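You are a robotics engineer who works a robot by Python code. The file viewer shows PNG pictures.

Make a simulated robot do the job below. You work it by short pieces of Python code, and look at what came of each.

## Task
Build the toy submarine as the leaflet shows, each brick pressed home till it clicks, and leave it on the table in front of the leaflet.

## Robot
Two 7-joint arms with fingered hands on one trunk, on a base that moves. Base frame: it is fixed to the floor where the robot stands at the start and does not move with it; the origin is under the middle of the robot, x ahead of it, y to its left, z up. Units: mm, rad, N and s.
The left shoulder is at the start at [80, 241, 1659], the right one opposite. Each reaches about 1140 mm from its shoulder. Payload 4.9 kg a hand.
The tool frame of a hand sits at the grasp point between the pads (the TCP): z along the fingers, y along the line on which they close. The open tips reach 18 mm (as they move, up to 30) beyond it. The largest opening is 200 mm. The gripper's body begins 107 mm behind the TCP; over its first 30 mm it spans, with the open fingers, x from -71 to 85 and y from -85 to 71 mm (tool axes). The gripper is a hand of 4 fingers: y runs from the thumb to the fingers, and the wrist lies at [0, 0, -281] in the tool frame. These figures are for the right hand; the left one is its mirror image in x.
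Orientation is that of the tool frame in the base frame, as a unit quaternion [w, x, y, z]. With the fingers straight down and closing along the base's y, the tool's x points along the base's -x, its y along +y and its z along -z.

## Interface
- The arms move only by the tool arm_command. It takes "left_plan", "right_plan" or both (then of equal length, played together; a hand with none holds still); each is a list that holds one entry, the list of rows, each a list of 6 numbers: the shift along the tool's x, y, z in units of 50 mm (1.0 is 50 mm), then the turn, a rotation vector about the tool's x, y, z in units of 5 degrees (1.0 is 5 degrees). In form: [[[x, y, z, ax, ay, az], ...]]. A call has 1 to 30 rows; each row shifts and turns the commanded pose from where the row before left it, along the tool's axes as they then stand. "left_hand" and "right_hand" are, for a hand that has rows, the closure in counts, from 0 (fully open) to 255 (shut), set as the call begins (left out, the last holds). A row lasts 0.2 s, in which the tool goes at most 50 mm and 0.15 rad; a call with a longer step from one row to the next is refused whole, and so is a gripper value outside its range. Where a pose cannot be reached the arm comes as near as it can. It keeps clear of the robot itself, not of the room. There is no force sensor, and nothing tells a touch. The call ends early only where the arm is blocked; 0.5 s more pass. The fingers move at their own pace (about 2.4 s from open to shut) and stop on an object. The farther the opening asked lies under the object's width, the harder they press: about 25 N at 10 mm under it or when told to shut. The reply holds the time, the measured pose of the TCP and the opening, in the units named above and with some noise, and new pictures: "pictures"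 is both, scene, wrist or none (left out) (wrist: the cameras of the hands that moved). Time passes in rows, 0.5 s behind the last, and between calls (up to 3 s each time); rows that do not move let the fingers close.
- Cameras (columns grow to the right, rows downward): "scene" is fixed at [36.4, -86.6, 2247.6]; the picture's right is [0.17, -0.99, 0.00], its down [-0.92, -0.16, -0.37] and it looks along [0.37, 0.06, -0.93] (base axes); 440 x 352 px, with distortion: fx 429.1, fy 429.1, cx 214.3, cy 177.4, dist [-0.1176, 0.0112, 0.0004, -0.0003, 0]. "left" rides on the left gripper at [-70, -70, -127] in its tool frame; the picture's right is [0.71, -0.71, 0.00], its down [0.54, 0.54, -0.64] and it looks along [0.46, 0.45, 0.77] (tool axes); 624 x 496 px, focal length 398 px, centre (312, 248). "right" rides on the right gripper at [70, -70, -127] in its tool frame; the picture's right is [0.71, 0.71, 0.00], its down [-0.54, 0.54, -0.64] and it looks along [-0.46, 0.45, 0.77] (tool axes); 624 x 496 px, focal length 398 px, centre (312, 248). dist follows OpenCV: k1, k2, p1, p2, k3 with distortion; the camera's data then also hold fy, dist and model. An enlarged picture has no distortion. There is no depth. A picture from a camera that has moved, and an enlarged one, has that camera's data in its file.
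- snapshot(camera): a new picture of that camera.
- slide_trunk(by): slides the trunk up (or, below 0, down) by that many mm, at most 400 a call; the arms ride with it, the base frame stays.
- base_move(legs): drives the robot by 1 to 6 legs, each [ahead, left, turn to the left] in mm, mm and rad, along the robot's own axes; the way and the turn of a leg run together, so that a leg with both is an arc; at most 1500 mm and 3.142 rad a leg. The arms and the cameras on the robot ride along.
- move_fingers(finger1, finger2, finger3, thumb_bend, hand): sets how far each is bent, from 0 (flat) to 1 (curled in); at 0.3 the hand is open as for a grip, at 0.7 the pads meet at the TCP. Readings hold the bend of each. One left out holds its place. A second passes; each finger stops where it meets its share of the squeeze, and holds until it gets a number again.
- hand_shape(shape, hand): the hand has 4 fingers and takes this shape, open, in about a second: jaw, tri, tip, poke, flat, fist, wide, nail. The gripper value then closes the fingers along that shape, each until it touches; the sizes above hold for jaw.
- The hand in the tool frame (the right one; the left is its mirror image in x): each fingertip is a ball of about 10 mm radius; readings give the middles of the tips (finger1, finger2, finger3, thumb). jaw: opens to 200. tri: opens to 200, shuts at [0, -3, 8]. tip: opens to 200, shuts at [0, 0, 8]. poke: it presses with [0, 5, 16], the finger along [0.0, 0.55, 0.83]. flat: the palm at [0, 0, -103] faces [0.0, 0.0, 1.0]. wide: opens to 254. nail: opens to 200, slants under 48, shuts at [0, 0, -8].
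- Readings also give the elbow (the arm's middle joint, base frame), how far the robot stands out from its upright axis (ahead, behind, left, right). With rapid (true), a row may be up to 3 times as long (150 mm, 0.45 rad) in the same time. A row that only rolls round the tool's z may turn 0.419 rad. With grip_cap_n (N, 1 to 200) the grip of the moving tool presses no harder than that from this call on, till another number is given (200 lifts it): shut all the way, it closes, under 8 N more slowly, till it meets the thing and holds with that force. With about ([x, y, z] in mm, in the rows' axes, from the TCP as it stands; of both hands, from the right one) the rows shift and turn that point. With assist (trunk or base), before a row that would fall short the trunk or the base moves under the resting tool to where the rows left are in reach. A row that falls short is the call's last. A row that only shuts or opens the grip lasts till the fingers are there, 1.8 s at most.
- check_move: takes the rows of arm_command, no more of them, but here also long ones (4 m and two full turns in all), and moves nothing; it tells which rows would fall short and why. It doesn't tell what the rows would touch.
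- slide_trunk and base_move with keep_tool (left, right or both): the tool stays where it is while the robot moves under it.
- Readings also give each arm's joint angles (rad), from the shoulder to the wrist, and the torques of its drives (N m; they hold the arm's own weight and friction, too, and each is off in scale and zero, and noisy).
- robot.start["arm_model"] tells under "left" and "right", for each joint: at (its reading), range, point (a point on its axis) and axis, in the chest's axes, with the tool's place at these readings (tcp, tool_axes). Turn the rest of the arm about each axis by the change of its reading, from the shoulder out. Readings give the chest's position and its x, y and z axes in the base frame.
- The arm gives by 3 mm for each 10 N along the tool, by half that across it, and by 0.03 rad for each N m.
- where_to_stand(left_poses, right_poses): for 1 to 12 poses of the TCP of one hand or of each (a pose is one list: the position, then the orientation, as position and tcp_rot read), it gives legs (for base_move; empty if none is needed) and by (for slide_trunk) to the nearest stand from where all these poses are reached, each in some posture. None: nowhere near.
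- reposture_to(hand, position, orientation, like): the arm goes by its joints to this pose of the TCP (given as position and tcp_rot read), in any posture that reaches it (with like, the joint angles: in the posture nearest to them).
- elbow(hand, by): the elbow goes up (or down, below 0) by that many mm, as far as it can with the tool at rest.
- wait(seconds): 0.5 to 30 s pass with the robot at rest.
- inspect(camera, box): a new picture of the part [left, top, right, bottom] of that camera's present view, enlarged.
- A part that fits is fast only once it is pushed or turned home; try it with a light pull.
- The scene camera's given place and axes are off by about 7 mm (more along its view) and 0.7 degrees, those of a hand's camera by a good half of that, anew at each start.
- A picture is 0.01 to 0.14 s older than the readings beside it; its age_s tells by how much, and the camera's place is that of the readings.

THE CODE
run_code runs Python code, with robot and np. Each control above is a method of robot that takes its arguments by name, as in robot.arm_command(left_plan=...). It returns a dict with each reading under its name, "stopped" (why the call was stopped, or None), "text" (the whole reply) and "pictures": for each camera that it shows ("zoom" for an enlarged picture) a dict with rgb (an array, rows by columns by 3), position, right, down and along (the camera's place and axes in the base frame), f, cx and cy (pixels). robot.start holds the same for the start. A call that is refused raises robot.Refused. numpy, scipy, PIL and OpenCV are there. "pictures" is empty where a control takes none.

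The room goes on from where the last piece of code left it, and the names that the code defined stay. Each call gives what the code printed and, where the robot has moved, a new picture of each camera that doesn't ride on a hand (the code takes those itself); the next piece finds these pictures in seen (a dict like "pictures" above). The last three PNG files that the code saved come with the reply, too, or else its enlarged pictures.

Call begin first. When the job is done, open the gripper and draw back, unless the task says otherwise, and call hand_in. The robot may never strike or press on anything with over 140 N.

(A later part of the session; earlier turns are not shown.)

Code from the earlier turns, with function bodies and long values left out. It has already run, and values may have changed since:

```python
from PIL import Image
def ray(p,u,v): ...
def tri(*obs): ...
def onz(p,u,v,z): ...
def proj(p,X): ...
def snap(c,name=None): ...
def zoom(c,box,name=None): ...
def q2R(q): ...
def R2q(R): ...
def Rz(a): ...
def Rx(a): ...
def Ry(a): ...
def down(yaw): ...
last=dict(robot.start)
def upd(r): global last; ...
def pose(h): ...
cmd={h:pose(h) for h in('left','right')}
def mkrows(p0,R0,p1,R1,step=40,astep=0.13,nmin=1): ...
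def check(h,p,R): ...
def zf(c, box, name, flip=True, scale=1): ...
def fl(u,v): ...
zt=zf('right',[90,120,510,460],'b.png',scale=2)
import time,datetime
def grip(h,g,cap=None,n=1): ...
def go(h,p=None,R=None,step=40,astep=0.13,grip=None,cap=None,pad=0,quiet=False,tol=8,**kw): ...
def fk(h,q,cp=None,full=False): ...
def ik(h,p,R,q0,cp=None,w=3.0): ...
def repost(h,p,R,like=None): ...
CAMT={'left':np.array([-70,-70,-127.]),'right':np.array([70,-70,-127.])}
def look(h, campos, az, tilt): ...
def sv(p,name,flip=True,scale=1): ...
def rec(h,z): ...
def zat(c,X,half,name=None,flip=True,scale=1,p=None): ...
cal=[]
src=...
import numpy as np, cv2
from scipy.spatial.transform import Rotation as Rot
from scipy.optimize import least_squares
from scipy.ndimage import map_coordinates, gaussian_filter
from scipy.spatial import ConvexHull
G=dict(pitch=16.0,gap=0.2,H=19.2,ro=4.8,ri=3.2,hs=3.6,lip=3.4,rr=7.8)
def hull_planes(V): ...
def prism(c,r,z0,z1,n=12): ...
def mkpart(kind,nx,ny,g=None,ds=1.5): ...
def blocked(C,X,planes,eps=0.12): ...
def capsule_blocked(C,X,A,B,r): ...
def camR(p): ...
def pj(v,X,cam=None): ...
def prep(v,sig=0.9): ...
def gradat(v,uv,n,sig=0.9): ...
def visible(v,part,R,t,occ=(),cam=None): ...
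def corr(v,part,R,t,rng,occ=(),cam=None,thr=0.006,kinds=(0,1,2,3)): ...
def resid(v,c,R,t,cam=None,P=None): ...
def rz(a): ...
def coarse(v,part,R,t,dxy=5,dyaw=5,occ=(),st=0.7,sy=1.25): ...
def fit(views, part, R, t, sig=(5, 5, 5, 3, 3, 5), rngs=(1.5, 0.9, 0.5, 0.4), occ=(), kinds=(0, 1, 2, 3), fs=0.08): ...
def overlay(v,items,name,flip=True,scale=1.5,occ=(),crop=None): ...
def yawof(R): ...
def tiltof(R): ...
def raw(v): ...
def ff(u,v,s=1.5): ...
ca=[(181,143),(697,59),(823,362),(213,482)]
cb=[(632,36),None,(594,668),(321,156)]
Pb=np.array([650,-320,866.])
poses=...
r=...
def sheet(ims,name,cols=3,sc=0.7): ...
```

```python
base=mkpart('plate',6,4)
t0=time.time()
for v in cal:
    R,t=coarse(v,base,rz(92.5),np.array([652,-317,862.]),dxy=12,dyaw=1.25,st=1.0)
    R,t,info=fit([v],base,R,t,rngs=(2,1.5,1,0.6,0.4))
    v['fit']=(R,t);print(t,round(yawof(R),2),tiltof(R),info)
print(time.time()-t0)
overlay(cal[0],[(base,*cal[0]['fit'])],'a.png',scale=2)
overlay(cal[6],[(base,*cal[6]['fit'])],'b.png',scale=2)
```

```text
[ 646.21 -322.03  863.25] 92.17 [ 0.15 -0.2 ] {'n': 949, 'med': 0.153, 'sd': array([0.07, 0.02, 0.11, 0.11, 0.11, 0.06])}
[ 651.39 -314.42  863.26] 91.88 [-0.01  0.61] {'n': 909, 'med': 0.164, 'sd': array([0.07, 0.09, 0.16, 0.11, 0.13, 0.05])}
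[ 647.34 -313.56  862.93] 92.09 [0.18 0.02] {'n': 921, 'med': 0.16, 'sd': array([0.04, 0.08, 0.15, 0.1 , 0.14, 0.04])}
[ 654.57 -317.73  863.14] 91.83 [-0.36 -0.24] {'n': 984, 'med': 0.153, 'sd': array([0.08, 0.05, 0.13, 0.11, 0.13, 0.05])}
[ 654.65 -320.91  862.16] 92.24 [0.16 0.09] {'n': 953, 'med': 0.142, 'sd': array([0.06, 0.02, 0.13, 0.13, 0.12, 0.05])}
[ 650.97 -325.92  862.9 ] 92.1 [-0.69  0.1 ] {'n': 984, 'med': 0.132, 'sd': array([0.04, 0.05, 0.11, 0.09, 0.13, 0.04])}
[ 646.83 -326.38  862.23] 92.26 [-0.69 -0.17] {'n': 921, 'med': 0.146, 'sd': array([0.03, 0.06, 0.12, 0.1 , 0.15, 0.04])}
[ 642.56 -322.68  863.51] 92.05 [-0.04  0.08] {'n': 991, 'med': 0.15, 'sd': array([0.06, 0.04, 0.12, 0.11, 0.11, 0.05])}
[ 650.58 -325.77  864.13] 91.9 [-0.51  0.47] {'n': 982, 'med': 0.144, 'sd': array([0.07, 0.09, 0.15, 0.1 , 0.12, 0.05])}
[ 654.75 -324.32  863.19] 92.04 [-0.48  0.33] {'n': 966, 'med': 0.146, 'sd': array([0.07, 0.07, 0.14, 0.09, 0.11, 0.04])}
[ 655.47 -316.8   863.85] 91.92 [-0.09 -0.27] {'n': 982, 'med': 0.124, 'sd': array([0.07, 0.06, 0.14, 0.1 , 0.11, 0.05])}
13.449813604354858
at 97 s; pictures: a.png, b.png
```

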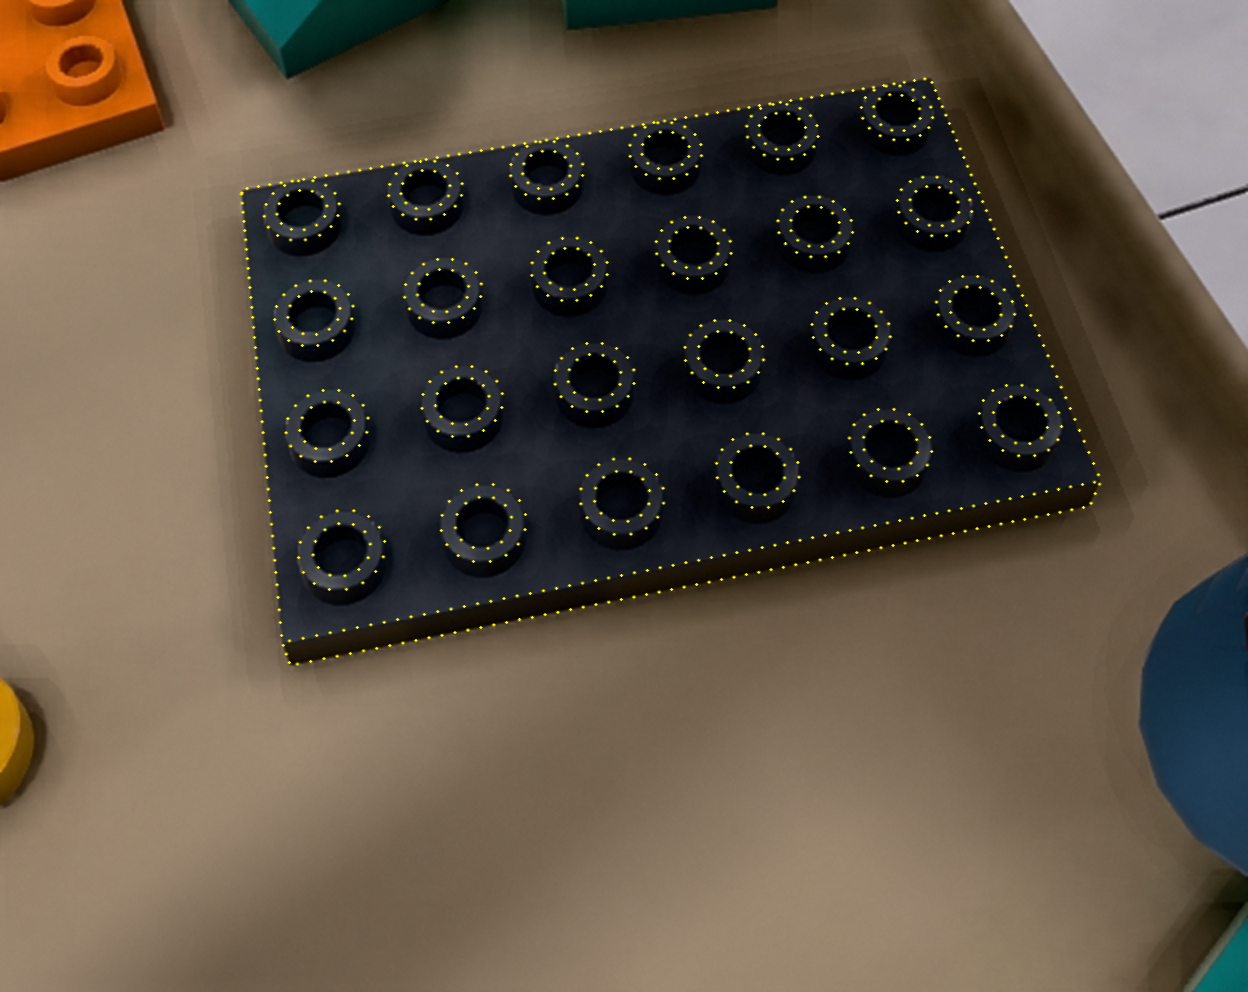

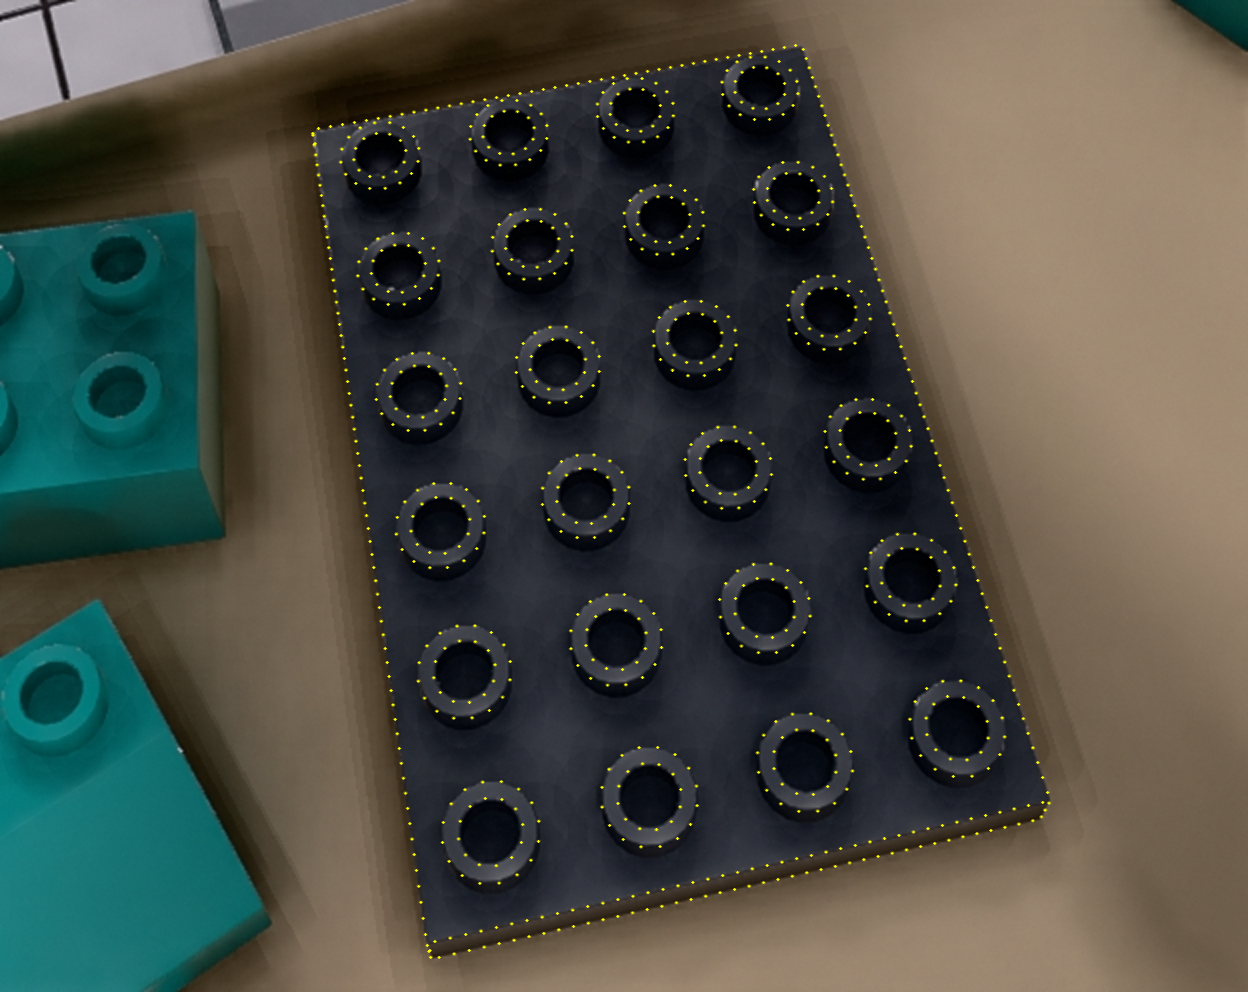

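```python
def refine_geom(views,kind,nx,ny,keys,key='fit',iters=2):
    for it in range(iters):
        part=mkpart(kind,nx,ny);cs=[corr(v,part,*v[key],0.6) for v in views]
        dP={}
        for k in keys:
            g=dict(G);g[k]+=0.01;dP[k]=(mkpart(kind,nx,ny,g)['P']-part['P'])/0.01
        def ps(v,x): return Rot.from_rotvec(np.radians(x[3:])).as_matrix()@v[key][0],v[key][1]+x[:3]
        def f(x):
            P=part['P']+sum(dP[k]*x[i] for i,k in enumerate(keys));out=[]
            for j,(v,c) in enumerate(zip(views,cs)):
                out.append(resid(v,c,*ps(v,x[len(keys)+6*j:len(keys)+6*j+6]),P=P[c['idx']]))
            return np.concatenate(out)
        s=least_squares(f,np.zeros(len(keys)+6*len(views)),loss='cauchy',f_scale=0.1,max_nfev=15)
        for i,k in enumerate(keys):G[k]+=s.x[i]
        for j,v in enumerate(views):v[key]=ps(v,s.x[len(keys)+6*j:len(keys)+6*j+6])
        print({k:round(G[k],2) for k in keys},np.median(abs(s.fun)))
refine_geom(cal,'plate',6,4,['gap','H','ro','ri','hs'])
base=mkpart('plate',6,4)
for v in cal:
    # object pose in camera frame
    R,t=v['fit'];v['oc']=(v['R'].T@R,v['R'].T@(t-v['C']))
    print(t,round(yawof(R),2),tiltof(R),v['tR'].T@(v['C']-v['tp']))
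def nomcam(h):
    s=1 if h=='right' else -1
    return CAMT[h],camR(dict(right=np.array([.7071,s*.7071,0]),down=np.array([-s*.5417,.5417,-.6428]),along=np.array([-s*.4545,.4545,.766])))
def handeye(cal,h,use,scale=True):
    c0,Rc0=nomcam(h)
    def un(x):return c0+x[:3],Rc0@Rot.from_rotvec(np.radians(x[3:6])).as_matrix()
    def f(x):
        c,Rc=un(x);out=[];Ro=rz(x[9])@Rot.from_rotvec(np.radians([x[11],x[12],0])).as_matrix()
        for v in cal:
            tp,tR=(v['tp'],v['tR']) if use=='meas' else (v['cp'],v['cR'])
            t=tp+tR@(c+Rc@v['oc'][1]*(1+x[10]*scale));R=tR@Rc@v['oc'][0]
            out+=list((t-x[6:9])/0.6)+list(np.degrees(Rot.from_matrix(R@Ro.T).as_rotvec())/0.15)
        return np.r_[out,x[:3]/5,x[3:6]/0.6,x[10]/0.05,x[11:13]/0.3]
    t0=np.mean([v['fit'][1] for v in cal],0)
    s=least_squares(f,np.r_[np.zeros(6),t0,yawof(cal[0]['fit'][0]),0,0,0])
    print(use,s.x.round(3),'scale',s.x[10],'sd',np.sqrt(np.diag(np.linalg.inv(s.jac.T@s.jac))).round(3))
    r=s.fun[:6*len(cal)].reshape(-1,6)*[.6,.6,.6,.15,.15,.15];print(r.std(0));
    return un(s.x),r,s.x
a=handeye(cal,'right','meas');b=handeye(cal,'right','cmd');print(b[1])
```

```text
{'gap': np.float64(0.3), 'H': np.float64(18.5), 'ro': np.float64(4.63), 'ri': np.float64(2.94), 'hs': np.float64(4.21)} 0.042290130986425443
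{'gap': np.float64(0.3), 'H': np.float64(18.5), 'ro': np.float64(4.63), 'ri': np.float64(2.95), 'hs': np.float64(4.21)} 0.041753929862005955
[ 645.94 -321.96  863.69] 92.12 [-0.08 -0.52] [  68.32  -69.94 -127.26]
[ 651.53 -314.41  863.04] 91.96 [ 0.29 -0.11] [  69.14  -68.81 -125.03]
[ 647.25 -313.7   863.13] 91.99 [ 0.44 -0.05] [  69.88  -69.31 -127.21]
[ 654.52 -317.78  863.19] 91.98 [ 0.17 -0.33] [  69.62  -70.51 -126.77]
[ 654.56 -320.82  862.48] 92.12 [-0.13 -0.45] [  71.05  -69.5  -126.29]
[ 650.93 -325.75  863.19] 92.15 [-0.55 -0.15] [  68.99  -69.89 -126.3 ]
[ 646.82 -326.1   862.77] 92.2 [-0.52 -0.04] [  70.15  -69.45 -127.71]
[ 642.59 -322.59  863.73] 92.08 [-0.2   0.37] [  69.    -68.62 -127.18]
[ 650.56 -325.57  864.31] 91.99 [-0.39 -0.05] [  70.89  -68.74 -127.36]
[ 654.74 -324.2   863.31] 92.18 [-0.32 -0.27] [  69.43  -68.17 -125.49]
[ 655.28 -317.02  864.33] 92.0 [ 0.15 -0.47] [  70.13  -68.16 -127.54]
meas [   3.03   -1.89   -4.93    0.41    0.08   -0.04  647.74 -319.62  867.39
   92.17    0.      0.03    0.01] scale 0.00045022194987033646 sd [0.73 0.7  2.09 0.05 0.2  0.23 0.2  0.2  1.43 0.3  0.01 0.05 0.05]
[2.53 0.49 0.75 0.05 0.07 0.07]
cmd [   3.78   -2.7    -7.77    0.44    0.04    0.05  647.74 -319.74  867.95
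   91.99    0.01    0.12   -0.06] scale 0.010987985970621979 sd [0.73 0.7  2.08 0.05 0.2  0.23 0.2  0.2  1.42 0.3  0.01 0.05 0.05]
[2.34 0.43 0.56 0.12 0.14 0.12]
[[-7.32  0.03 -0.1   0.21 -0.09 -0.02]
 [ 0.3   0.75  0.18 -0.1   0.21 -0.11]
 [ 0.53  0.66 -0.22  0.09 -0.29  0.04]
 [ 1.21  0.31 -0.05  0.04  0.01  0.25]
 [ 1.2   0.08 -1.07  0.05  0.05  0.13]
 [ 0.56 -0.26 -0.07 -0.1  -0.01  0.02]
 [ 0.56 -0.52 -0.34 -0.09 -0.14 -0.06]
 [ 0.32 -0.73  1.03  0.05  0.1  -0.17]
 [ 0.44 -0.31  0.4   0.13 -0.09 -0.04]
 [ 1.09  0.02  0.75 -0.19  0.19  0.09]
 [ 1.12 -0.03 -0.51 -0.07  0.09 -0.13]]
at 97 s; pictures: none, as the robot has not moved
```

```python
go('right',[520,-420,1020],down(0))
z=zoom('scene',[220,90,340,230]);sv(z,'a.png',False,2)
p=snap('right');sv(p,'b.png',True,1.5)
print(last['robot x, y, heading'])
for i in (0,1,4): print(cal[i]['age_s'],cal[i]['f'],cal[i]['cx'],cal[i]['cy'],cal[i]['C'])
print(onz(cal[0],*ff(215,55),863),onz(cal[4],624-(963-872)/.7,496-68/.7,863))
```

```text
right at [ 520.7 -419.  1020.9] err [0.7 1.  0.9] rot err [-0.11  0.11  0.23] w 165.5
[0.9, 1.6, -0.001]
0.042 886.2 309.8 447.1 [ 527.5 -298.7 1057.2]
0.049 888.0 309.8 444.1 [ 582.9 -405.  1056.5]
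0.051 1034.7 314.6 594.7 [ 552.1 -301.6 1116.4]
[ 701.76 -279.34  863.  ] [ 701.77 -277.94  863.  ]
at 99 s; pictures: scene, a.png, b.png
```

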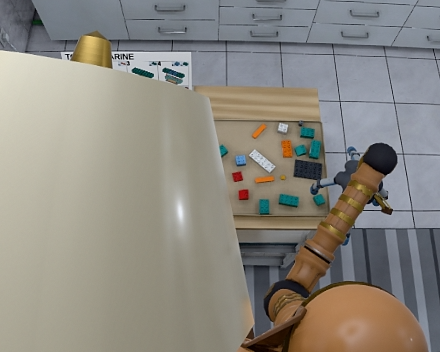

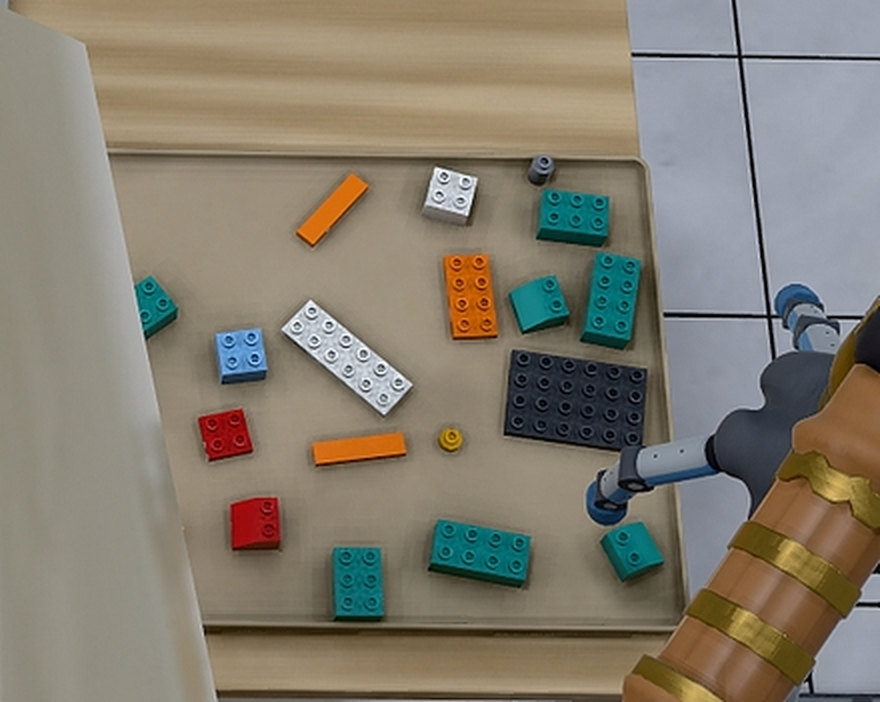

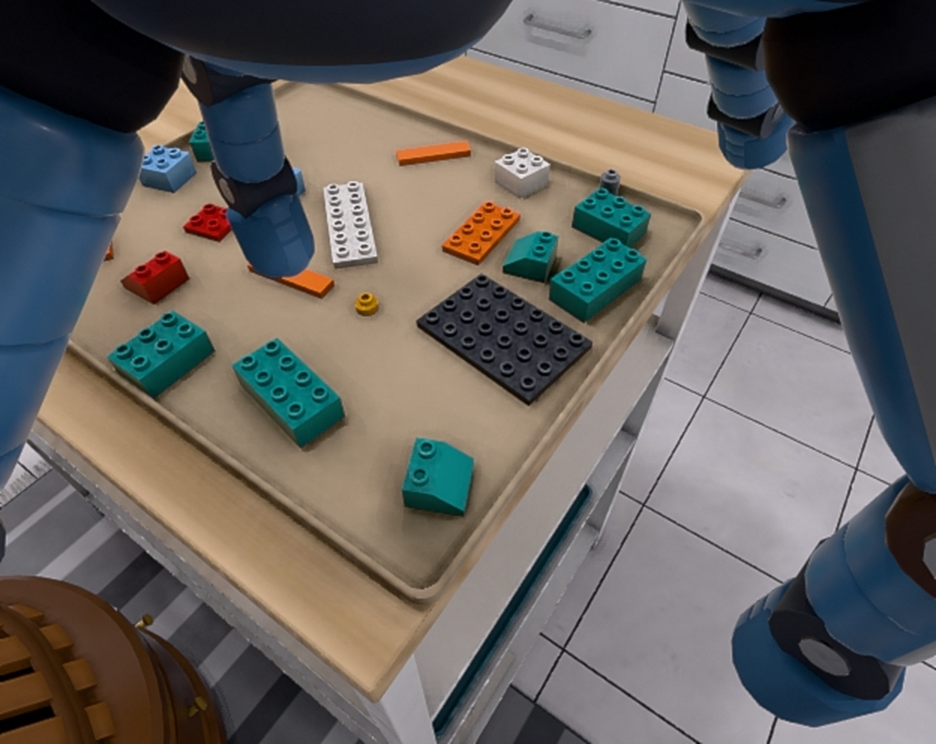

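```python
a=handeye(cal[1:],'right','meas');b=handeye(cal[1:],'right','cmd');print(a[1]);print(b[1])
a=handeye(cal[1:],'right','meas',False);b=handeye(cal[1:],'right','cmd',False)
for v in cal: print(np.degrees(Rot.from_matrix((v['tR']@nomcam('right')[1]).T@v['R']).as_rotvec()), v['tR'].T@(v['C']-v['tp']), v['cR'].T@(v['C']-v['cp']))
```

```text
meas [   2.49   -1.52   -0.54    0.38    0.09   -0.05  648.31 -319.63  865.75
   92.18   -0.01    0.02    0.01] scale -0.012086776130345905 sd [0.74 0.7  2.14 0.05 0.2  0.23 0.21 0.21 1.43 0.3  0.01 0.05 0.05]
[0.44 0.3  0.72 0.06 0.07 0.07]
cmd [   3.22   -2.46   -3.71    0.42    0.06    0.06  648.27 -319.69  866.41
   92.     -0.      0.12   -0.04] scale -0.0005088437728544674 sd [0.74 0.71 2.14 0.05 0.2  0.23 0.21 0.21 1.43 0.3  0.01 0.05 0.05]
[0.26 0.19 0.52 0.1  0.14 0.12]
[[-0.64 -0.2   1.56  0.05  0.04 -0.04]
 [-0.39 -0.23 -0.62  0.01 -0.06 -0.04]
 [ 0.55  0.34 -0.37  0.01  0.05 -0.05]
 [ 0.54 -0.18  0.19  0.03 -0.    0.01]
 [ 0.32  0.18  0.09 -0.1   0.08  0.12]
 [-0.3  -0.4  -1.27 -0.04 -0.12  0.02]
 [ 0.6   0.53 -0.14 -0.04 -0.07 -0.13]
 [-0.47  0.21 -0.11  0.04  0.08  0.05]
 [-0.19 -0.34  0.73 -0.07  0.05 -0.03]
 [-0.01  0.09 -0.06  0.11 -0.04  0.08]]
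[[-0.6   0.21 -0.06 -0.05  0.22 -0.11]
 [ 0.28  0.13 -0.39  0.13 -0.26  0.04]
 [ 0.16 -0.15 -0.33  0.09  0.    0.24]
 [ 0.17  0.02 -0.61  0.09  0.03  0.12]
 [-0.36  0.06 -0.36 -0.1  -0.04  0.02]
 [ 0.02 -0.03 -0.22 -0.1  -0.16 -0.06]
 [ 0.17 -0.35  0.73  0.03  0.11 -0.17]
 [-0.05  0.34  0.59  0.12 -0.11 -0.05]
 [ 0.07 -0.17  0.96 -0.17  0.17  0.09]
 [ 0.14 -0.05 -0.32 -0.03  0.07 -0.13]]
meas [   3.42   -2.38   -3.25    0.38    0.09   -0.05  648.34 -319.63  865.88
   92.18    0.      0.02    0.01] scale 3.3141688734319516e-21 sd [0.5  0.49 1.43 0.05 0.2  0.23 0.21 0.21 1.43 0.3  0.05 0.05 0.05]
[0.43 0.31 0.78 0.06 0.07 0.07]
cmd [   3.26   -2.49   -3.83    0.42    0.06    0.06  648.27 -319.69  866.42
   92.     -0.      0.12   -0.04] scale -4.342302987301601e-22 sd [0.5  0.49 1.43 0.05 0.2  0.23 0.21 0.21 1.43 0.3  0.05 0.05 0.05]
[0.26 0.19 0.52 0.1  0.14 0.12]
[-0.12  0.06  0.03] [  68.32  -69.94 -127.26] [  69.64  -69.66 -127.2 ]
[ 0.09 -0.06  0.05] [  69.14  -68.81 -125.03] [  69.61  -69.6  -126.5 ]
[-0.04 -0.1  -0.01] [  69.88  -69.31 -127.21] [  69.55  -69.14 -127.4 ]
[-0.05 -0.07  0.01] [  69.62  -70.51 -126.77] [  69.4   -69.41 -127.1 ]
[-0.1  -0.01 -0.03] [  71.05  -69.5  -126.29] [  71.23  -69.64 -126.4 ]
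[-0.11 -0.04  0.03] [  68.99  -69.89 -126.3 ] [  69.05  -69.65 -127.  ]
[-0.09  0.1  -0.03] [  70.15  -69.45 -127.71] [  69.1   -69.91 -126.6 ]
[-0.05  0.01 -0.15] [  69.    -68.62 -127.18] [  67.93  -70.26 -126.9 ]
[-0.1   0.02  0.07] [  70.89  -68.74 -127.36] [  70.14  -69.52 -126.54]
[-0.02  0.   -0.06] [  69.43  -68.17 -125.49] [  69.58  -69.39 -124.78]
[-0.11 -0.07  0.01] [  70.13  -68.16 -127.54] [  69.84  -69.23 -127.34]
at 99 s; pictures: none, as the robot has not moved
```

```python
c0,Rc0=nomcam('right')
MOUNT={'right':(c0+[3.3,-2.45,-3.7],Rc0@Rot.from_rotvec(np.radians([0.39,0.08,-0.03])).as_matrix()),'left':nomcam('left')}
def cam(v,wc=0.6):
    h=v['h'];c0,Rc0=nomcam(h)
    Rp=camR(v)@Rc0.T
    R=Rot.from_matrix([Rp,v['tR'],v['cR']]).mean([1,1,0.4*wc]).as_matrix()
    pp=np.array(v['position'])-R@c0
    p=wc*v['cp']+(1-wc)*(pp+v['tp'])/2
    v['P0'],v['R0']=p,R
    v['C']=p+R@MOUNT[h][0];v['R']=R@MOUNT[h][1];return v
def onz2(v,u,w,z):
    d=v['R']@np.array([(u-v['cx'])/v['f'],(w-v['cy'])/v['f'],1]);return v['C']+d*(z-v['C'][2])/d[2]
ZT=866.3
zt2=dict(zt);zt2.update(h='right',tp=np.array([460.,-357.7,1156.7]),tR=down(0),cp=np.array([460.5,-358.5,1156.3]),cR=down(0));cam(zt2)
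TYPES={'b24':('brick',4,2),'b23':('brick',3,2),'b22':('brick',2,2),'p24':('plate',4,2),'p26':('plate',6,2),'p22':('plate',2,2),'p46':('plate',6,4),'tile':('tile',4,1),'slope':('slope',2,2),'round':('round',1,1),'rplate':('rplate',1,1)}
G.update(H=19.2,gap=0.25,hs=4.0,ro=4.65,ri=2.95)
def remake():
    global M
    M={k:mkpart(*v) for k,v in TYPES.items()}
remake()
# name: type, pixel pairs (mean of first two = one end, mean of last two = other end)
clk={'t24a':('b24',[(387,142),(385,162),(477,137),(476,157)]),'blueA':('b22',[(323,191),(308,211),(352,199),(337,218)]),'blueB':('b22',[(511,220),(493,240),(538,231),(521,250)]),
'oplA':('p24',[(206,311),(239,301),(223,382),(257,370)]),'redpl':('p22',[(422,297),(403,320),(448,305),(433,329)]),'wpl':('p26',[(611,259),(642,254),(646,378),(680,372)]),
'tileA':('tile',[(699,181),(706,198),(812,165),(818,180)]),'tileB':('tile',[(515,381),(500,402),(638,431),(623,452)]),'w22':('b22',[(911,195),(888,208),(935,211),(912,226)]),
'grayA':('round',[(1054,238)]),'grayB':('round',[(99,370)]),'yel':('rplate',[(696,466)]),
't23a':('b23',[(1046,275),(1030,292),(1102,314),(1087,332)]),'oplB':('p24',[(864,292),(895,303),(820,357),(852,370)]),
't24b':('b24',[(1074,371),(1105,392),(1010,432),(1041,454)]),'t23b':('b23',[(412,512),(441,531),(357,569),(387,590)]),'t24c':('b24',[(577,562),(548,589),(664,642),(634,671)]),
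'slA':('slope',[(958,383),(966,358)]),'slR':('slope',[(352,425),(377,400)]),'slB':('slope',[(837,736),(834,779)])}
W={}
for k,(ty,px) in clk.items():
    m=M[ty];zz=ZT+m['h']+(0 if ty=='tile' else 4)
    X=np.array([onz2(zt2,*ff(*a,2),zz) for a in px]);c=X.mean(0);c[2]=ZT;yaw=0
    if len(px)==4: d=X[2:].mean(0)-X[:2].mean(0);yaw=np.degrees(np.arctan2(d[1],d[0]))
    if len(px)==2: d=X[1]-X[0];yaw=np.degrees(np.arctan2(d[1],d[0]))+90;c=c+rz(yaw)@[8,0,0]
    R,t=coarse(zt2,m,rz(yaw),c,dxy=2,dyaw=4 if len(px)>1 else 0)
    R,t,info=fit([zt2],m,R,t,sig=(3,3,.01,.01,.01,4 if len(px)>1 else .01),rngs=(2,1.5,1))
    W[k]=dict(ty=ty,R=R,t=t);print(k,t,round(yawof(R),1),info['med'])
W['base']=dict(ty='p46',R=rz(92.1),t=np.array([648.3,-319.7,ZT]))
overlay(zt2,[(M[w['ty']],w['R'],w['t']) for w in W.values()],'a.png',scale=2)
for v in cal: cam(v)
```

```text
t24a [643.33  -2.29 866.3 ] -41.8 0.474
blueA [580.45  -0.52 866.3 ] -63.8 0.374
blueB [632.35 -84.11 866.3 ] -71.6 0.319
oplA [499.38 -31.95 866.3 ] -111.6 0.427
redpl [575.09 -83.71 866.3 ] -66.4 0.59
wpl [ 648.75 -157.53  866.3 ] -121.9 0.348
tileA [ 760.99 -129.92  866.3 ] -30.4 0.475
tileB [ 582.51 -176.04  866.3 ] -71.6 0.373
w22 [ 785.33 -211.17  866.3 ] -94.8 0.331
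grayA [ 819.72 -274.35  866.3 ] -0.0 0.438
grayB [444.4  -16.82 866.3 ] 0.0 0.384
yel [ 602.06 -237.44  866.3 ] -0.0 0.521
t23a [ 786.23 -300.74  866.3 ] -86.6 0.48
oplB [ 713.15 -237.28  866.3 ] -166.1 0.454
t24b [ 726.65 -334.48  866.3 ] 178.6 0.329
t23b [ 483.28 -188.57  866.3 ] -169.7 0.374
t24c [ 521.55 -266.59  866.3 ] -90.3 0.245
slA [ 713.84 -285.15  866.3 ] 114.0 0.31
slR [ 512.94 -114.08  866.3 ] 101.7 0.358
slB [ 545.74 -370.13  866.3 ] -54.9 0.245
at 99 s; pictures: a.png
```

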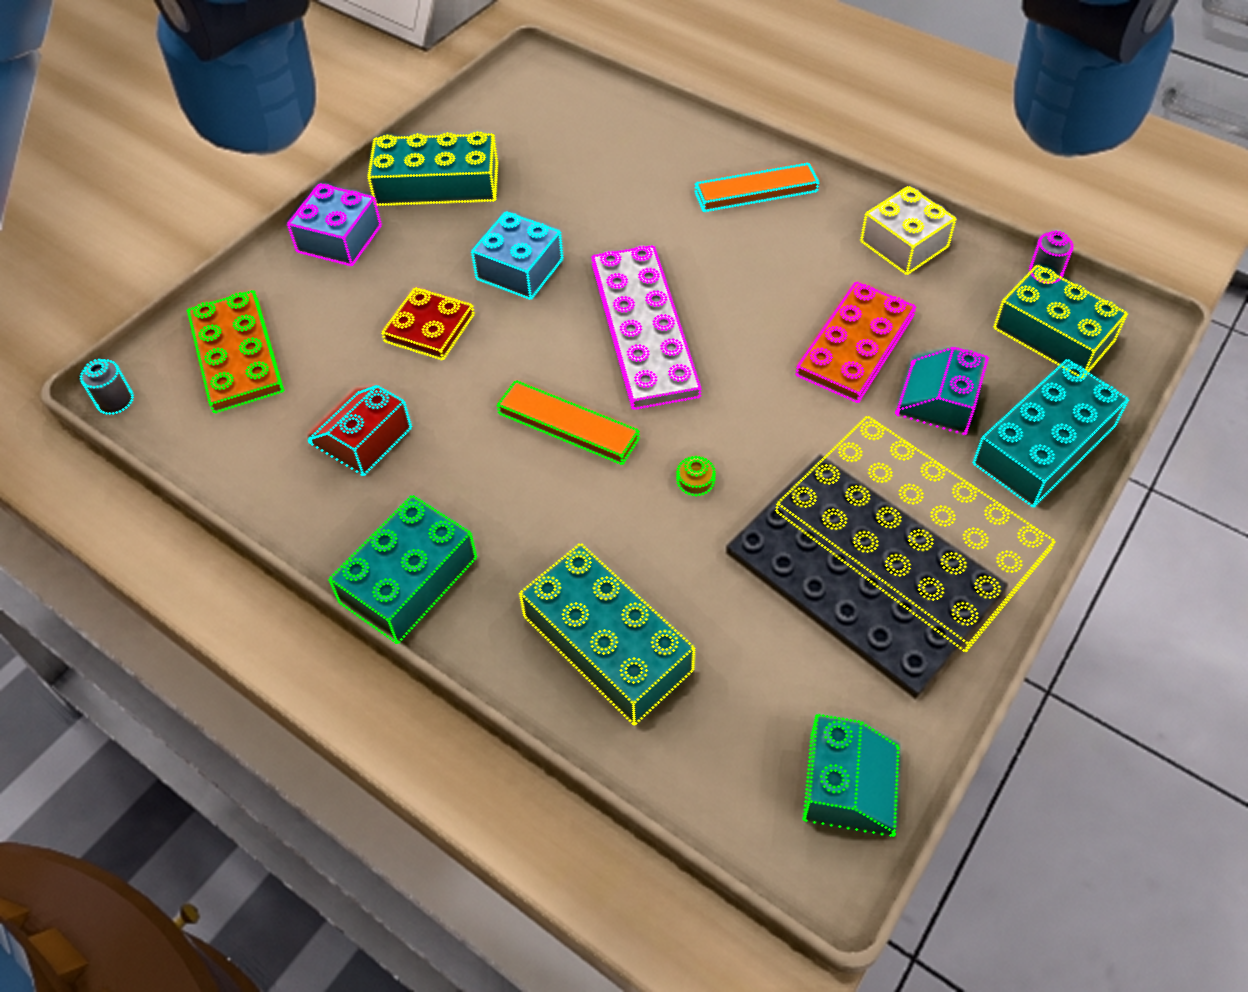

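```python
def view(h,X,mm=60,name=None,scale=1.5):
    # enlarged picture about point X, half width mm
    p,R=cmd[h];C=p+R@MOUNT[h][0];Rc=R@MOUNT[h][1];d=(np.array(X)-C)@Rc
    u=312+398.4*d[0]/d[2];v=248+398.4*d[1]/d[2];w=int(np.clip(398.4*mm/d[2],52,312));hh=int(round(w*496/624))
    u=int(np.clip(u,w,624-w));v=int(np.clip(v,hh,496-hh))
    z=zoom(h,[u-w,v-hh,u+w,v+hh])
    if name: sv(z,name,True,scale)
    return cam(rec(h,z))
def ctr(k): w=W[k];return w['t']+w['R']@[0,0,M[w['ty']]['h']/2+2]
def occs(ex=()): return [('p',M[w['ty']],w['R'],w['t']) for k,w in W.items() if k not in ex]
VV={k:[] for k in('t24c','slB','yel','tileB')}
for xy,yaw in [((545,-290),0),((560,-270),-110),((560,-250),-200)]:
    go('right',[*xy,970],down(yaw),pad=2)
    for k in VV:
        v=view('right',ctr(k),50 if k in('t24c','tileB') else 32);m=M[W[k]['ty']]
        R,t=coarse(v,m,W[k]['R'],W[k]['t'],4,2.5 if k!='yel' else 0)
        R,t,info=fit([v],m,R,t,sig=(5,5,5,.3,.3,3 if k!='yel' else .01));v['fit']=(R,t);VV[k].append(v);print(k,t,round(yawof(R),2),info)
sheet([v['rgb'][::-1,::-1] for k in VV for v in VV[k]],'a.png',3,0.6)
overlay(VV['t24c'][0],[(M['b24'],*VV['t24c'][0]['fit'])],'b.png',scale=2)
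```

```text
right at [ 546.6 -290.   969.9] err [ 1.6  0.  -0.1] rot err [-0.11  0.11  0.23] w 165.5
t24c [ 521.48 -266.94  866.45] -90.28 {'n': 437, 'med': 0.063, 'sd': array([0.07, 0.11, 0.2 , 0.14, 0.15, 0.06])}
slB [ 545.28 -370.75  866.95] -55.02 {'n': 165, 'med': 0.054, 'sd': array([0.21, 0.07, 0.54, 0.2 , 0.23, 0.17])}
yel [ 603.91 -236.02  863.79] -0.0 {'n': 87, 'med': 0.076, 'sd': array([0.85, 0.82, 1.49, 0.28, 0.28, 0.01])}
tileB [ 583.58 -174.91  865.15] -71.49 {'n': 165, 'med': 0.035, 'sd': array([0.3 , 0.48, 0.6 , 0.25, 0.22, 0.19])}
right at [ 559.2 -269.7  970. ] err [-0.8  0.3  0. ] rot err [-0.25 -0.04 -0.2 ] w 165.5
t24c [ 521.91 -266.58  865.92] -90.17 {'n': 387, 'med': 0.065, 'sd': array([0.07, 0.11, 0.2 , 0.14, 0.2 , 0.06])}
slB [ 545.99 -370.69  865.52] -55.12 {'n': 194, 'med': 0.064, 'sd': array([0.08, 0.37, 0.46, 0.21, 0.16, 0.18])}
yel [ 603.02 -237.31  865.28] 0.0 {'n': 86, 'med': 0.071, 'sd': array([0.5 , 0.37, 1.34, 0.28, 0.29, 0.01])}
tileB [ 583.44 -175.52  865.95] -71.6 {'n': 67, 'med': 0.014, 'sd': array([0.34, 0.15, 0.97, 0.3 , 0.28, 0.25])}
right at [ 559.3 -249.   970.2] err [-0.7  1.   0.2] rot err [-0.11  0.02  0.3 ] w 165.5
t24c [ 521.24 -267.36  865.53] -90.26 {'n': 445, 'med': 0.068, 'sd': array([0.14, 0.08, 0.21, 0.14, 0.16, 0.1 ])}
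slB [ 545.19 -371.39  865.34] -54.95 {'n': 188, 'med': 0.051, 'sd': array([0.2 , 0.29, 0.4 , 0.19, 0.18, 0.15])}
yel [ 602.06 -237.88  865.21] -0.0 {'n': 86, 'med': 0.072, 'sd': array([0.26, 0.17, 1.15, 0.28, 0.28, 0.01])}
tileB [ 582.77 -176.25  865.68] -71.56 {'n': 163, 'med': 0.029, 'sd': array([0.11, 0.06, 0.35, 0.27, 0.26, 0.09])}
at 108 s; pictures: scene, a.png, b.png
```

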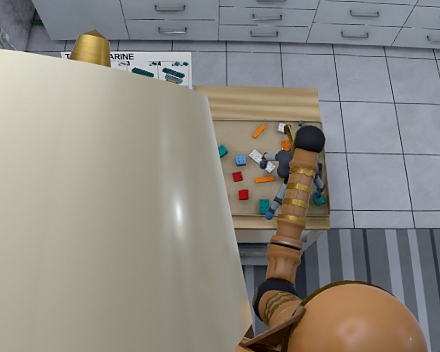

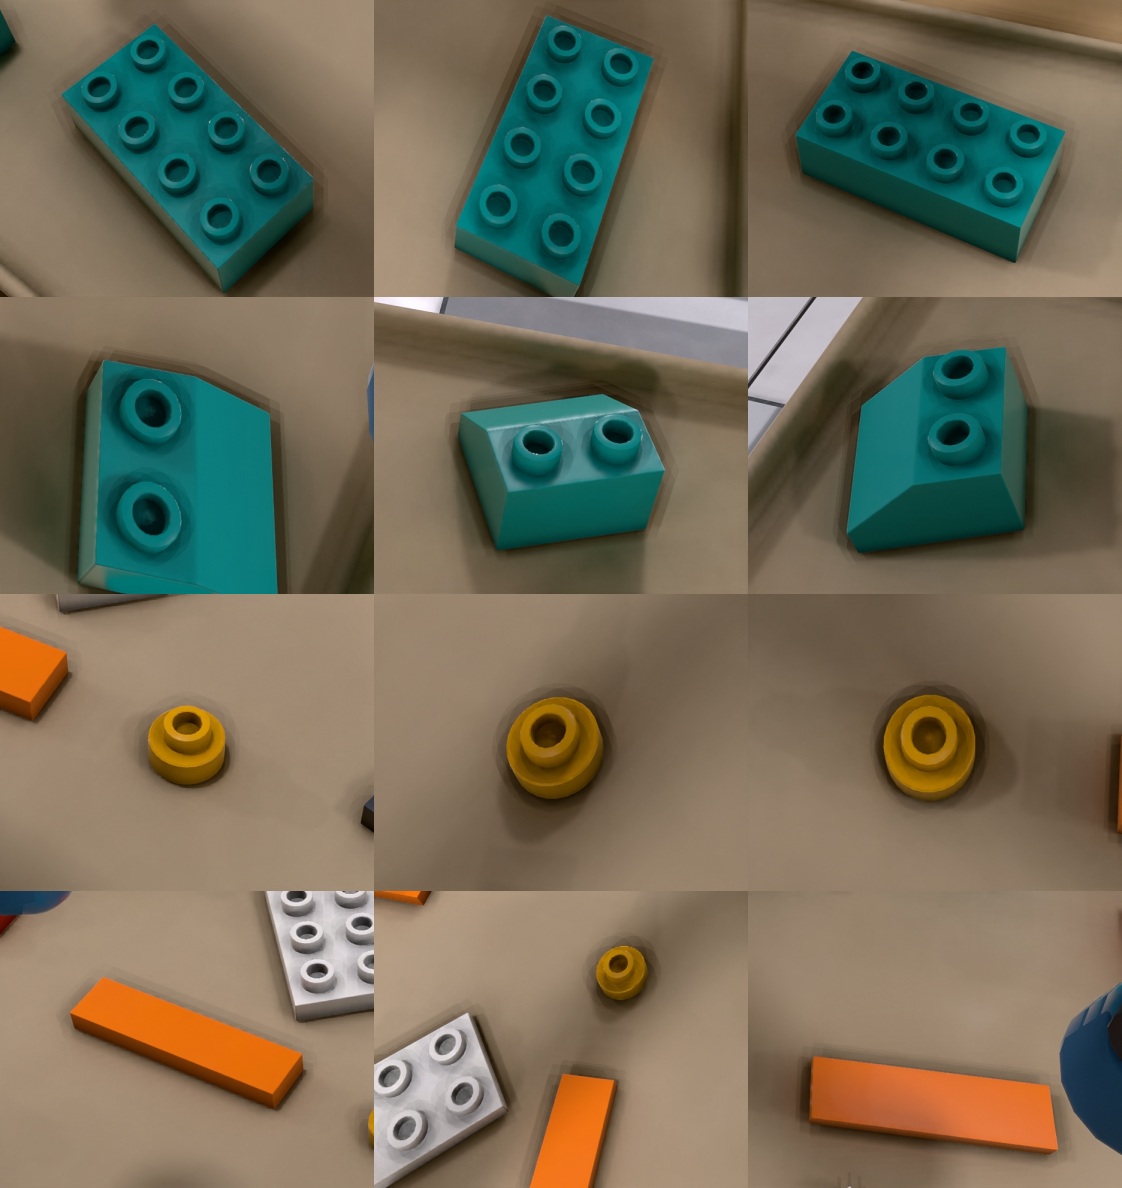

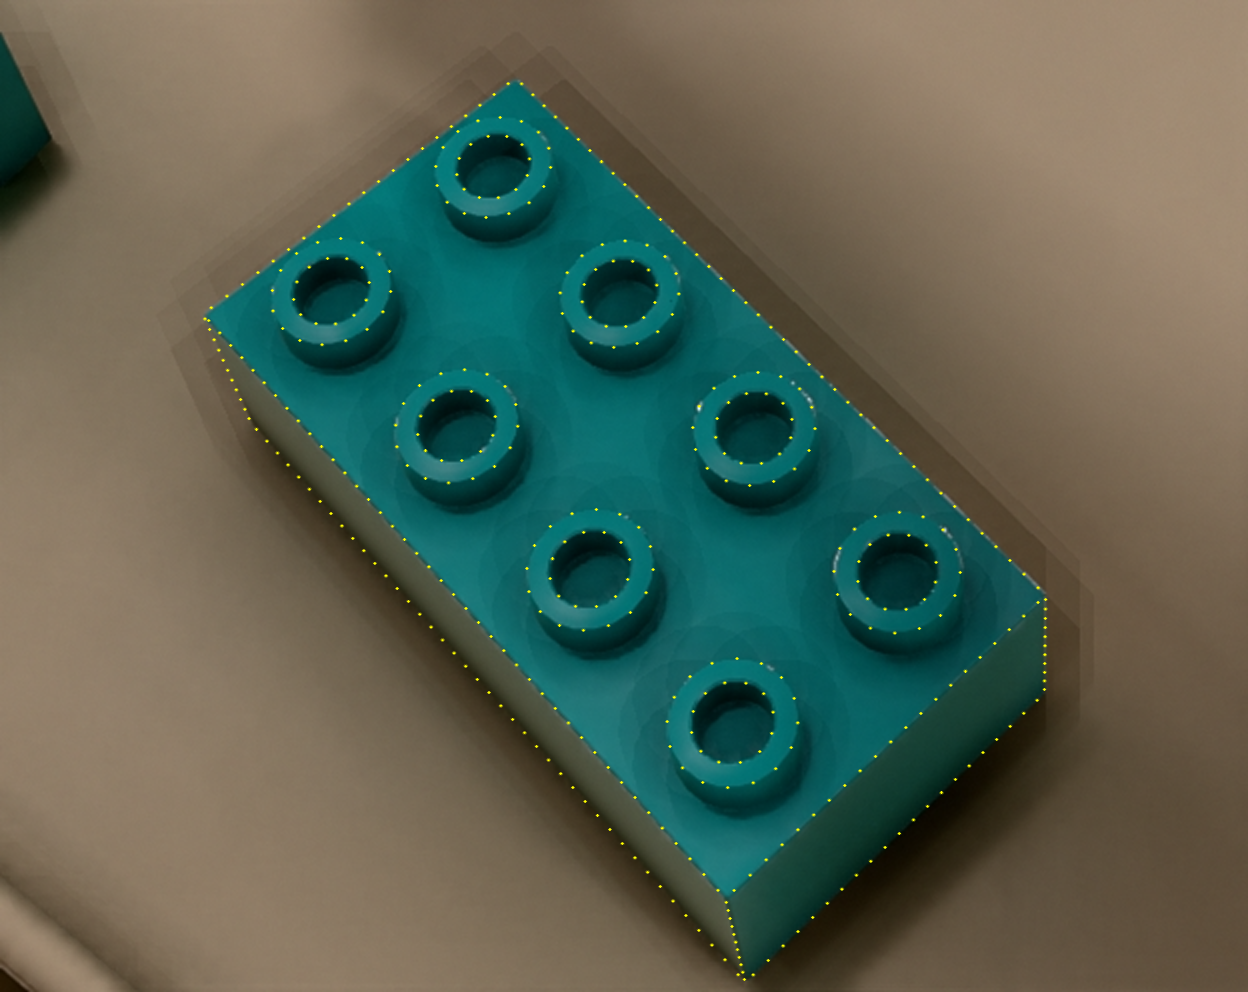

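```python
refine_geom(VV['t24c'],'brick',4,2,['gap','H','ro','ri','hs'])
G.update(H=19.2,gap=0.25,hs=4.0,ro=4.65,ri=2.95)
for a in [(44,398),(527,27),(1207,310),(858,972)]: print(onz2(zt2,*ff(*a,2),ZT+8))
go('right',[580,-70,1030],down(-55))
r=upd(robot.move_fingers(finger1=1.0,finger3=1.0,hand='right'));print(r['right_fingertips'],r['right_bend'],r['right_shape'])
r=upd(robot.wait(seconds=2));print(r['right_fingertips'],r['right_bend'])
r=upd(robot.move_fingers(finger2=0.62,thumb_bend=0.62,hand='right'));print(r['right_fingertips'],r['right_bend'],r['right_width'])
r=upd(robot.wait(seconds=1));print(r['right_fingertips'],r['right_bend'],r['right_width'])
zat('left',pose('right')[0]+[0,0,40],140,'a.png',scale=1.5)
sv(snap('right'),'b.png',True,1.5)
```

```text
{'gap': np.float64(0.33), 'H': np.float64(18.74), 'ro': np.float64(4.61), 'ri': np.float64(2.95), 'hs': np.float64(4.34)} 0.03507460949171962
{'gap': np.float64(0.33), 'H': np.float64(18.72), 'ro': np.float64(4.6), 'ri': np.float64(2.95), 'hs': np.float64(4.35)} 0.03615456706699607
[421.17  -0.78 874.3 ]
[766.68  65.01 874.3 ]
[ 844.13 -346.76  874.3 ]
[ 496.75 -411.37  874.3 ]
right at [ 580.7  -69.5 1030.5] err [0.7 0.5 0.5] rot err [-0.26  0.    0.33] w 165.5
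[[106.8, 0.2, 9.0], [0.0, 94.1, 7.7], [-104.2, 0.2, 8.9], [0.5, -94.9, 8.3]] [0.31, 0.36, 0.32, 0.34] fingers
[[15.3, -0.4, 2.1], [0.0, 94.1, 7.7], [-13.5, 0.3, -2.9], [0.5, -94.9, 8.3]] [0.7, 0.36, 0.72, 0.39]
[[7.4, -0.3, -2.6], [-0.1, 53.3, 11.7], [-6.4, 0.0, -9.1], [-1.1, -30.5, 8.3]] [0.74, 0.52, 0.76, 0.62] 18.5
[[7.4, -0.3, -2.6], [0.5, 30.3, 9.0], [-6.4, 0.0, -9.1], [-0.5, -30.4, 7.3]] [0.74, 0.62, 0.76, 0.62] 17.6
at 117 s; pictures: scene, a.png, b.png
```

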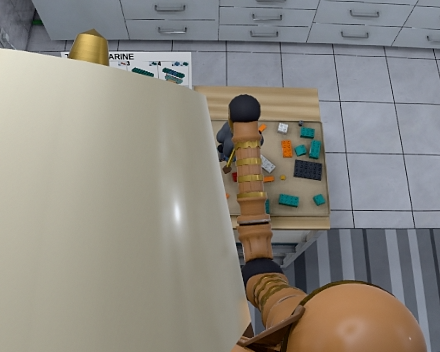

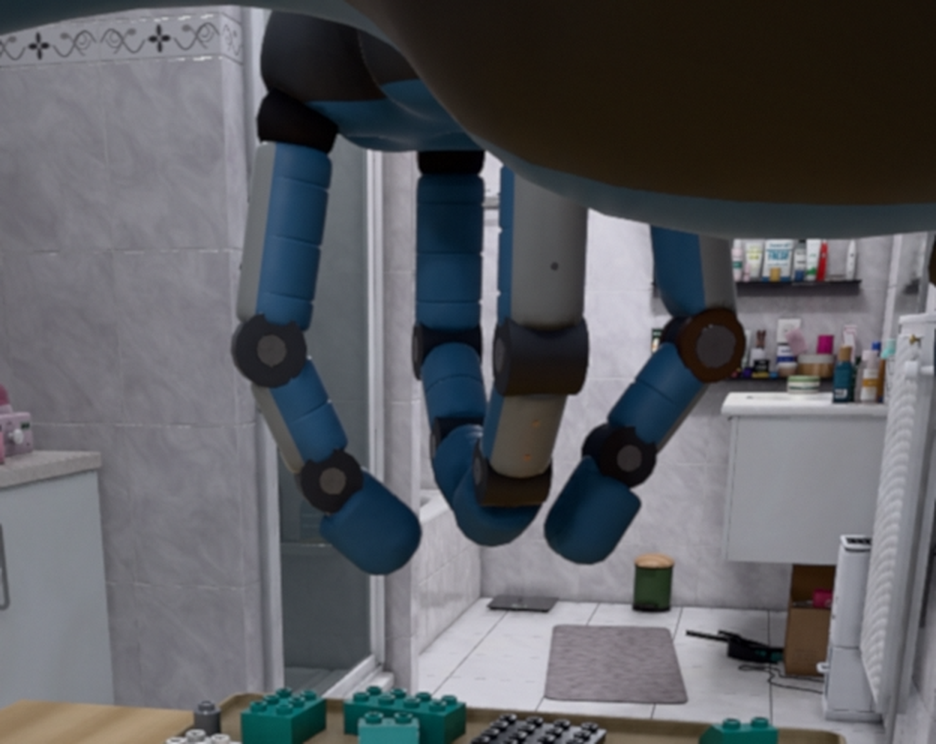

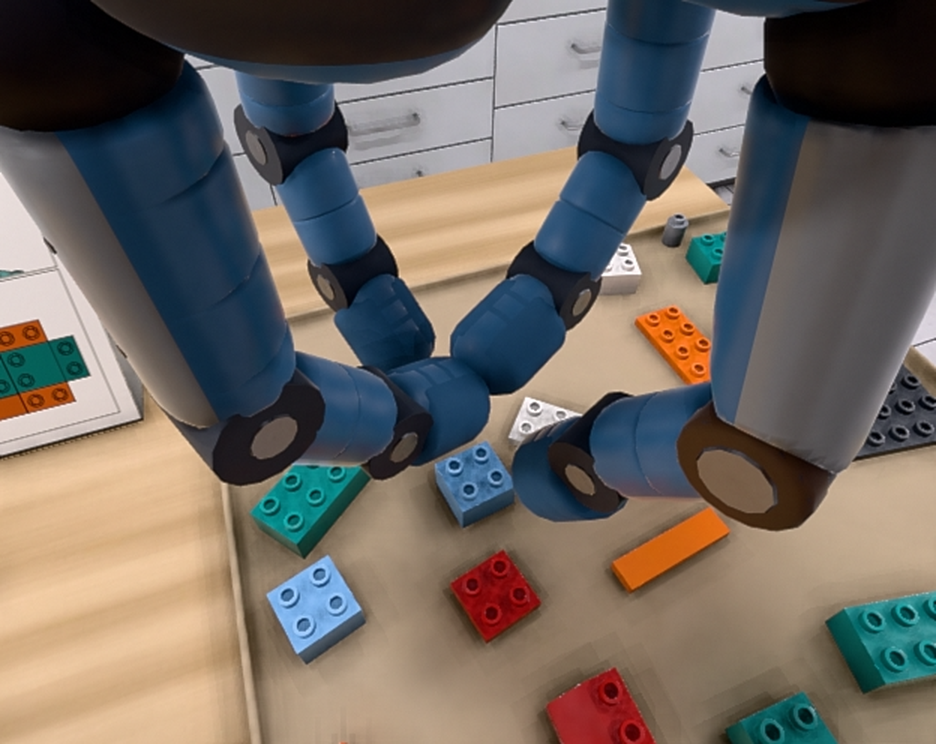

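```python
src=src.replace("prof=[(-a,0),(a,0),(a,h),(-a,h)] if kind!='slope' else [(-a,0),(a,0),(a,g['lip']),(g.get('sx',0),h),(-a,h)]","he=h-0.3;prof=[(-a,0),(a,0),(a,he),(-a,he)] if kind!='slope' else [(-a,0),(a,0),(a,g['lip']),(g.get('sx',0),he),(-a,he)]")
src=src.replace("G=dict(pitch=16.0,gap=0.2,H=19.2,ro=4.8,ri=3.2,hs=3.6,lip=3.4,rr=7.8)","G=dict(pitch=16.0,gap=0.32,H=19.2,ro=4.62,ri=2.95,hs=4.0,lip=3.4,rr=7.7)")
exec(src);remake()
refine_geom(VV['slB'],'slope',2,2,['lip'],iters=2);refine_geom(VV['yel'],'rplate',1,1,['rr'],iters=1);remake()
def fingers(h,v=None):
    # capsules (world) of the four fingers, from the tip readings
    p,R=(v['P0'],v['R0']) if v is not None else cmd[h];out=[]
    for i,t in enumerate(last[h+'_fingertips']):
        t=np.array(t,float);d=np.array([t[0],t[1],0]);rr=np.linalg.norm(d)
        d=np.array([[1,0,0],[0,1,0],[-1,0,0],[0,-1,0]][i],float)*([1,1,1] if h=='right' else [-1,1,1]);rr=t@d
        b=np.array([56,-112.]);e=np.array([rr+2.5,t[2]]);L=np.linalg.norm(e-b);u=(e-b)/L;nn=np.array([u[1],-u[0]])
        bul=np.sqrt(max(0,132**2-L**2))/2*0.95
        pts=[b,b+u*L*0.47+nn*bul,b+u*L*0.85+nn*bul*0.55,e]
        X=[p+R@(d*q[0]+[0,0,q[1]]) for q in pts]
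        out+=[('cap',X[j],X[j+1],15.0) for j in range(3)]
    return out
def meas(h,k,mm=None,name=None,co=0,sig=(5,5,5,.3,.3,3),wc=0.6,setw=False,v=None):
    w=W[k];m=M[w['ty']];mm=mm or max(30,m['nx']*8*1.25+10)
    v=v or view(h,ctr(k),mm);cam(v,wc);oc=occs([k])+fingers(h,v);R,t=w['R'],w['t'];sig=list(sig)
    rnd=m['kind'] in('round','rplate')
    if rnd:sig[5]=.01
    if co:R,t=coarse(v,m,R,t,co,0 if rnd else co*0.9,oc)
    R,t,info=fit([v],m,R,t,sig=sig,occ=oc);v['fit']=(R,t)
    print(k,t,'yaw %.2f'%yawof(R),'tilt',tiltof(R),info['n'],info['med'],info['sd'][:3])
    if name:overlay(v,[(m,R,t)],name,occ=oc)
    if setw:w['R'],w['t']=rz(yawof(R)),t
    return v
upd(robot.hand_shape(shape='tip',hand='right'))
go('right',[648,-320,960],down(-87.9),grip=240,pad=3)
print(last['right_fingertips'])
v=meas('right','base',co=3,name='a.png',setw=True)
```

```text
{'lip': np.float64(2.81)} 0.0409565961923187
{'lip': np.float64(2.18)} 0.044465023323464095
Traceback (most recent call last):
  File "code27", line 5, in <module>
    refine_geom(VV['slB'],'slope',2,2,['lip'],iters=2);refine_geom(VV['yel'],'rplate',1,1,['rr'],iters=1);remake()
                                                       ~~~~~~~~~~~^^^^^^^^^^^^^^^^^^^^^^^^^^^^^^^^^^^^^^^
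  File "code21", line 14, in refine_geom
    s=least_squares(f,np.zeros(len(keys)+6*len(views)),loss='cauchy',f_scale=0.1,max_nfev=15)
  File "code21", line 12, in f
    out.append(resid(v,c,*ps(v,x[len(keys)+6*j:len(keys)+6*j+6]),P=P[c['idx']]))
                                                                   ~^^^^^^^^^^
IndexError: index 92 is out of bounds for axis 0 with size 92
at 117 s; pictures: none, as the robot has not moved
```

```python
remake()
overlay(VV['slB'][2],[(M['slope'],*VV['slB'][2]['fit'])],'b.png',scale=1.5)
def fingers(h,v=None):
    # capsules (world) of the four fingers, from the tip readings
    p,R=(v['P0'],v['R0']) if v is not None else cmd[h];out=[]
    for i,t in enumerate(last[h+'_fingertips']):
        t=np.array(t,float)
        d=np.array([[1,0,0],[0,1,0],[-1,0,0],[0,-1,0]][i],float)*([1,1,1] if h=='right' else [-1,1,1]);rr=t@d
        b=np.array([56,-112.]);e=np.array([rr+2.5,t[2]]);L=np.linalg.norm(e-b);u=(e-b)/L;nn=np.array([u[1],-u[0]])
        bul=np.sqrt(max(0,132**2-L**2))/2*0.95
        pts=[b,b+u*L*0.47+nn*bul,b+u*L*0.85+nn*bul*0.55,e]
        X=[p+R@(d*q[0]+[0,0,q[1]]) for q in pts]
        out+=[('cap',X[j],X[j+1],15.0) for j in range(3)]
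    return out
def meas(h,k,mm=None,name=None,co=0,sig=(5,5,5,.3,.3,3),wc=0.6,setw=False,v=None):
    w=W[k];m=M[w['ty']];mm=mm or max(30,m['nx']*8*1.25+10)
    v=v or view(h,ctr(k),mm);cam(v,wc);oc=occs([k])+fingers(h,v);R,t=w['R'],w['t'];sig=list(sig)
    rnd=m['kind'] in('round','rplate')
    if rnd:sig[5]=.01
    if co:R,t=coarse(v,m,R,t,co,0 if rnd else co*0.9,oc)
    R,t,info=fit([v],m,R,t,sig=sig,occ=oc);v['fit']=(R,t)
    print(k,t,'yaw %.2f'%yawof(R),'tilt',tiltof(R),info['n'],info['med'],info['sd'][:3])
    if name:overlay(v,[(m,R,t)],name,occ=oc)
    if setw:w['R'],w['t']=rz(yawof(R)),t
    return v
upd(robot.hand_shape(shape='tip',hand='right'))
go('right',[648,-320,960],down(-87.9),grip=240,pad=3)
print(last['right_fingertips'])
v=meas('right','base',co=3,name='a.png',setw=True)
```

```text
right at [ 649.1 -319.6  960.1] err [1.1 0.4 0.1] rot err [-0.08  0.08  0.25] w 11.7
[[144.9, -0.5, -12.4], [-0.8, 14.4, 7.7], [-143.3, 0.3, -10.2], [1.1, -15.9, 8.0]]
base [ 648.06 -320.14  866.29] yaw 92.17 tilt [-0.01 -0.05] 725 0.036 [0.05 0.04 0.11]
at 121 s; pictures: scene, b.png, a.png
```

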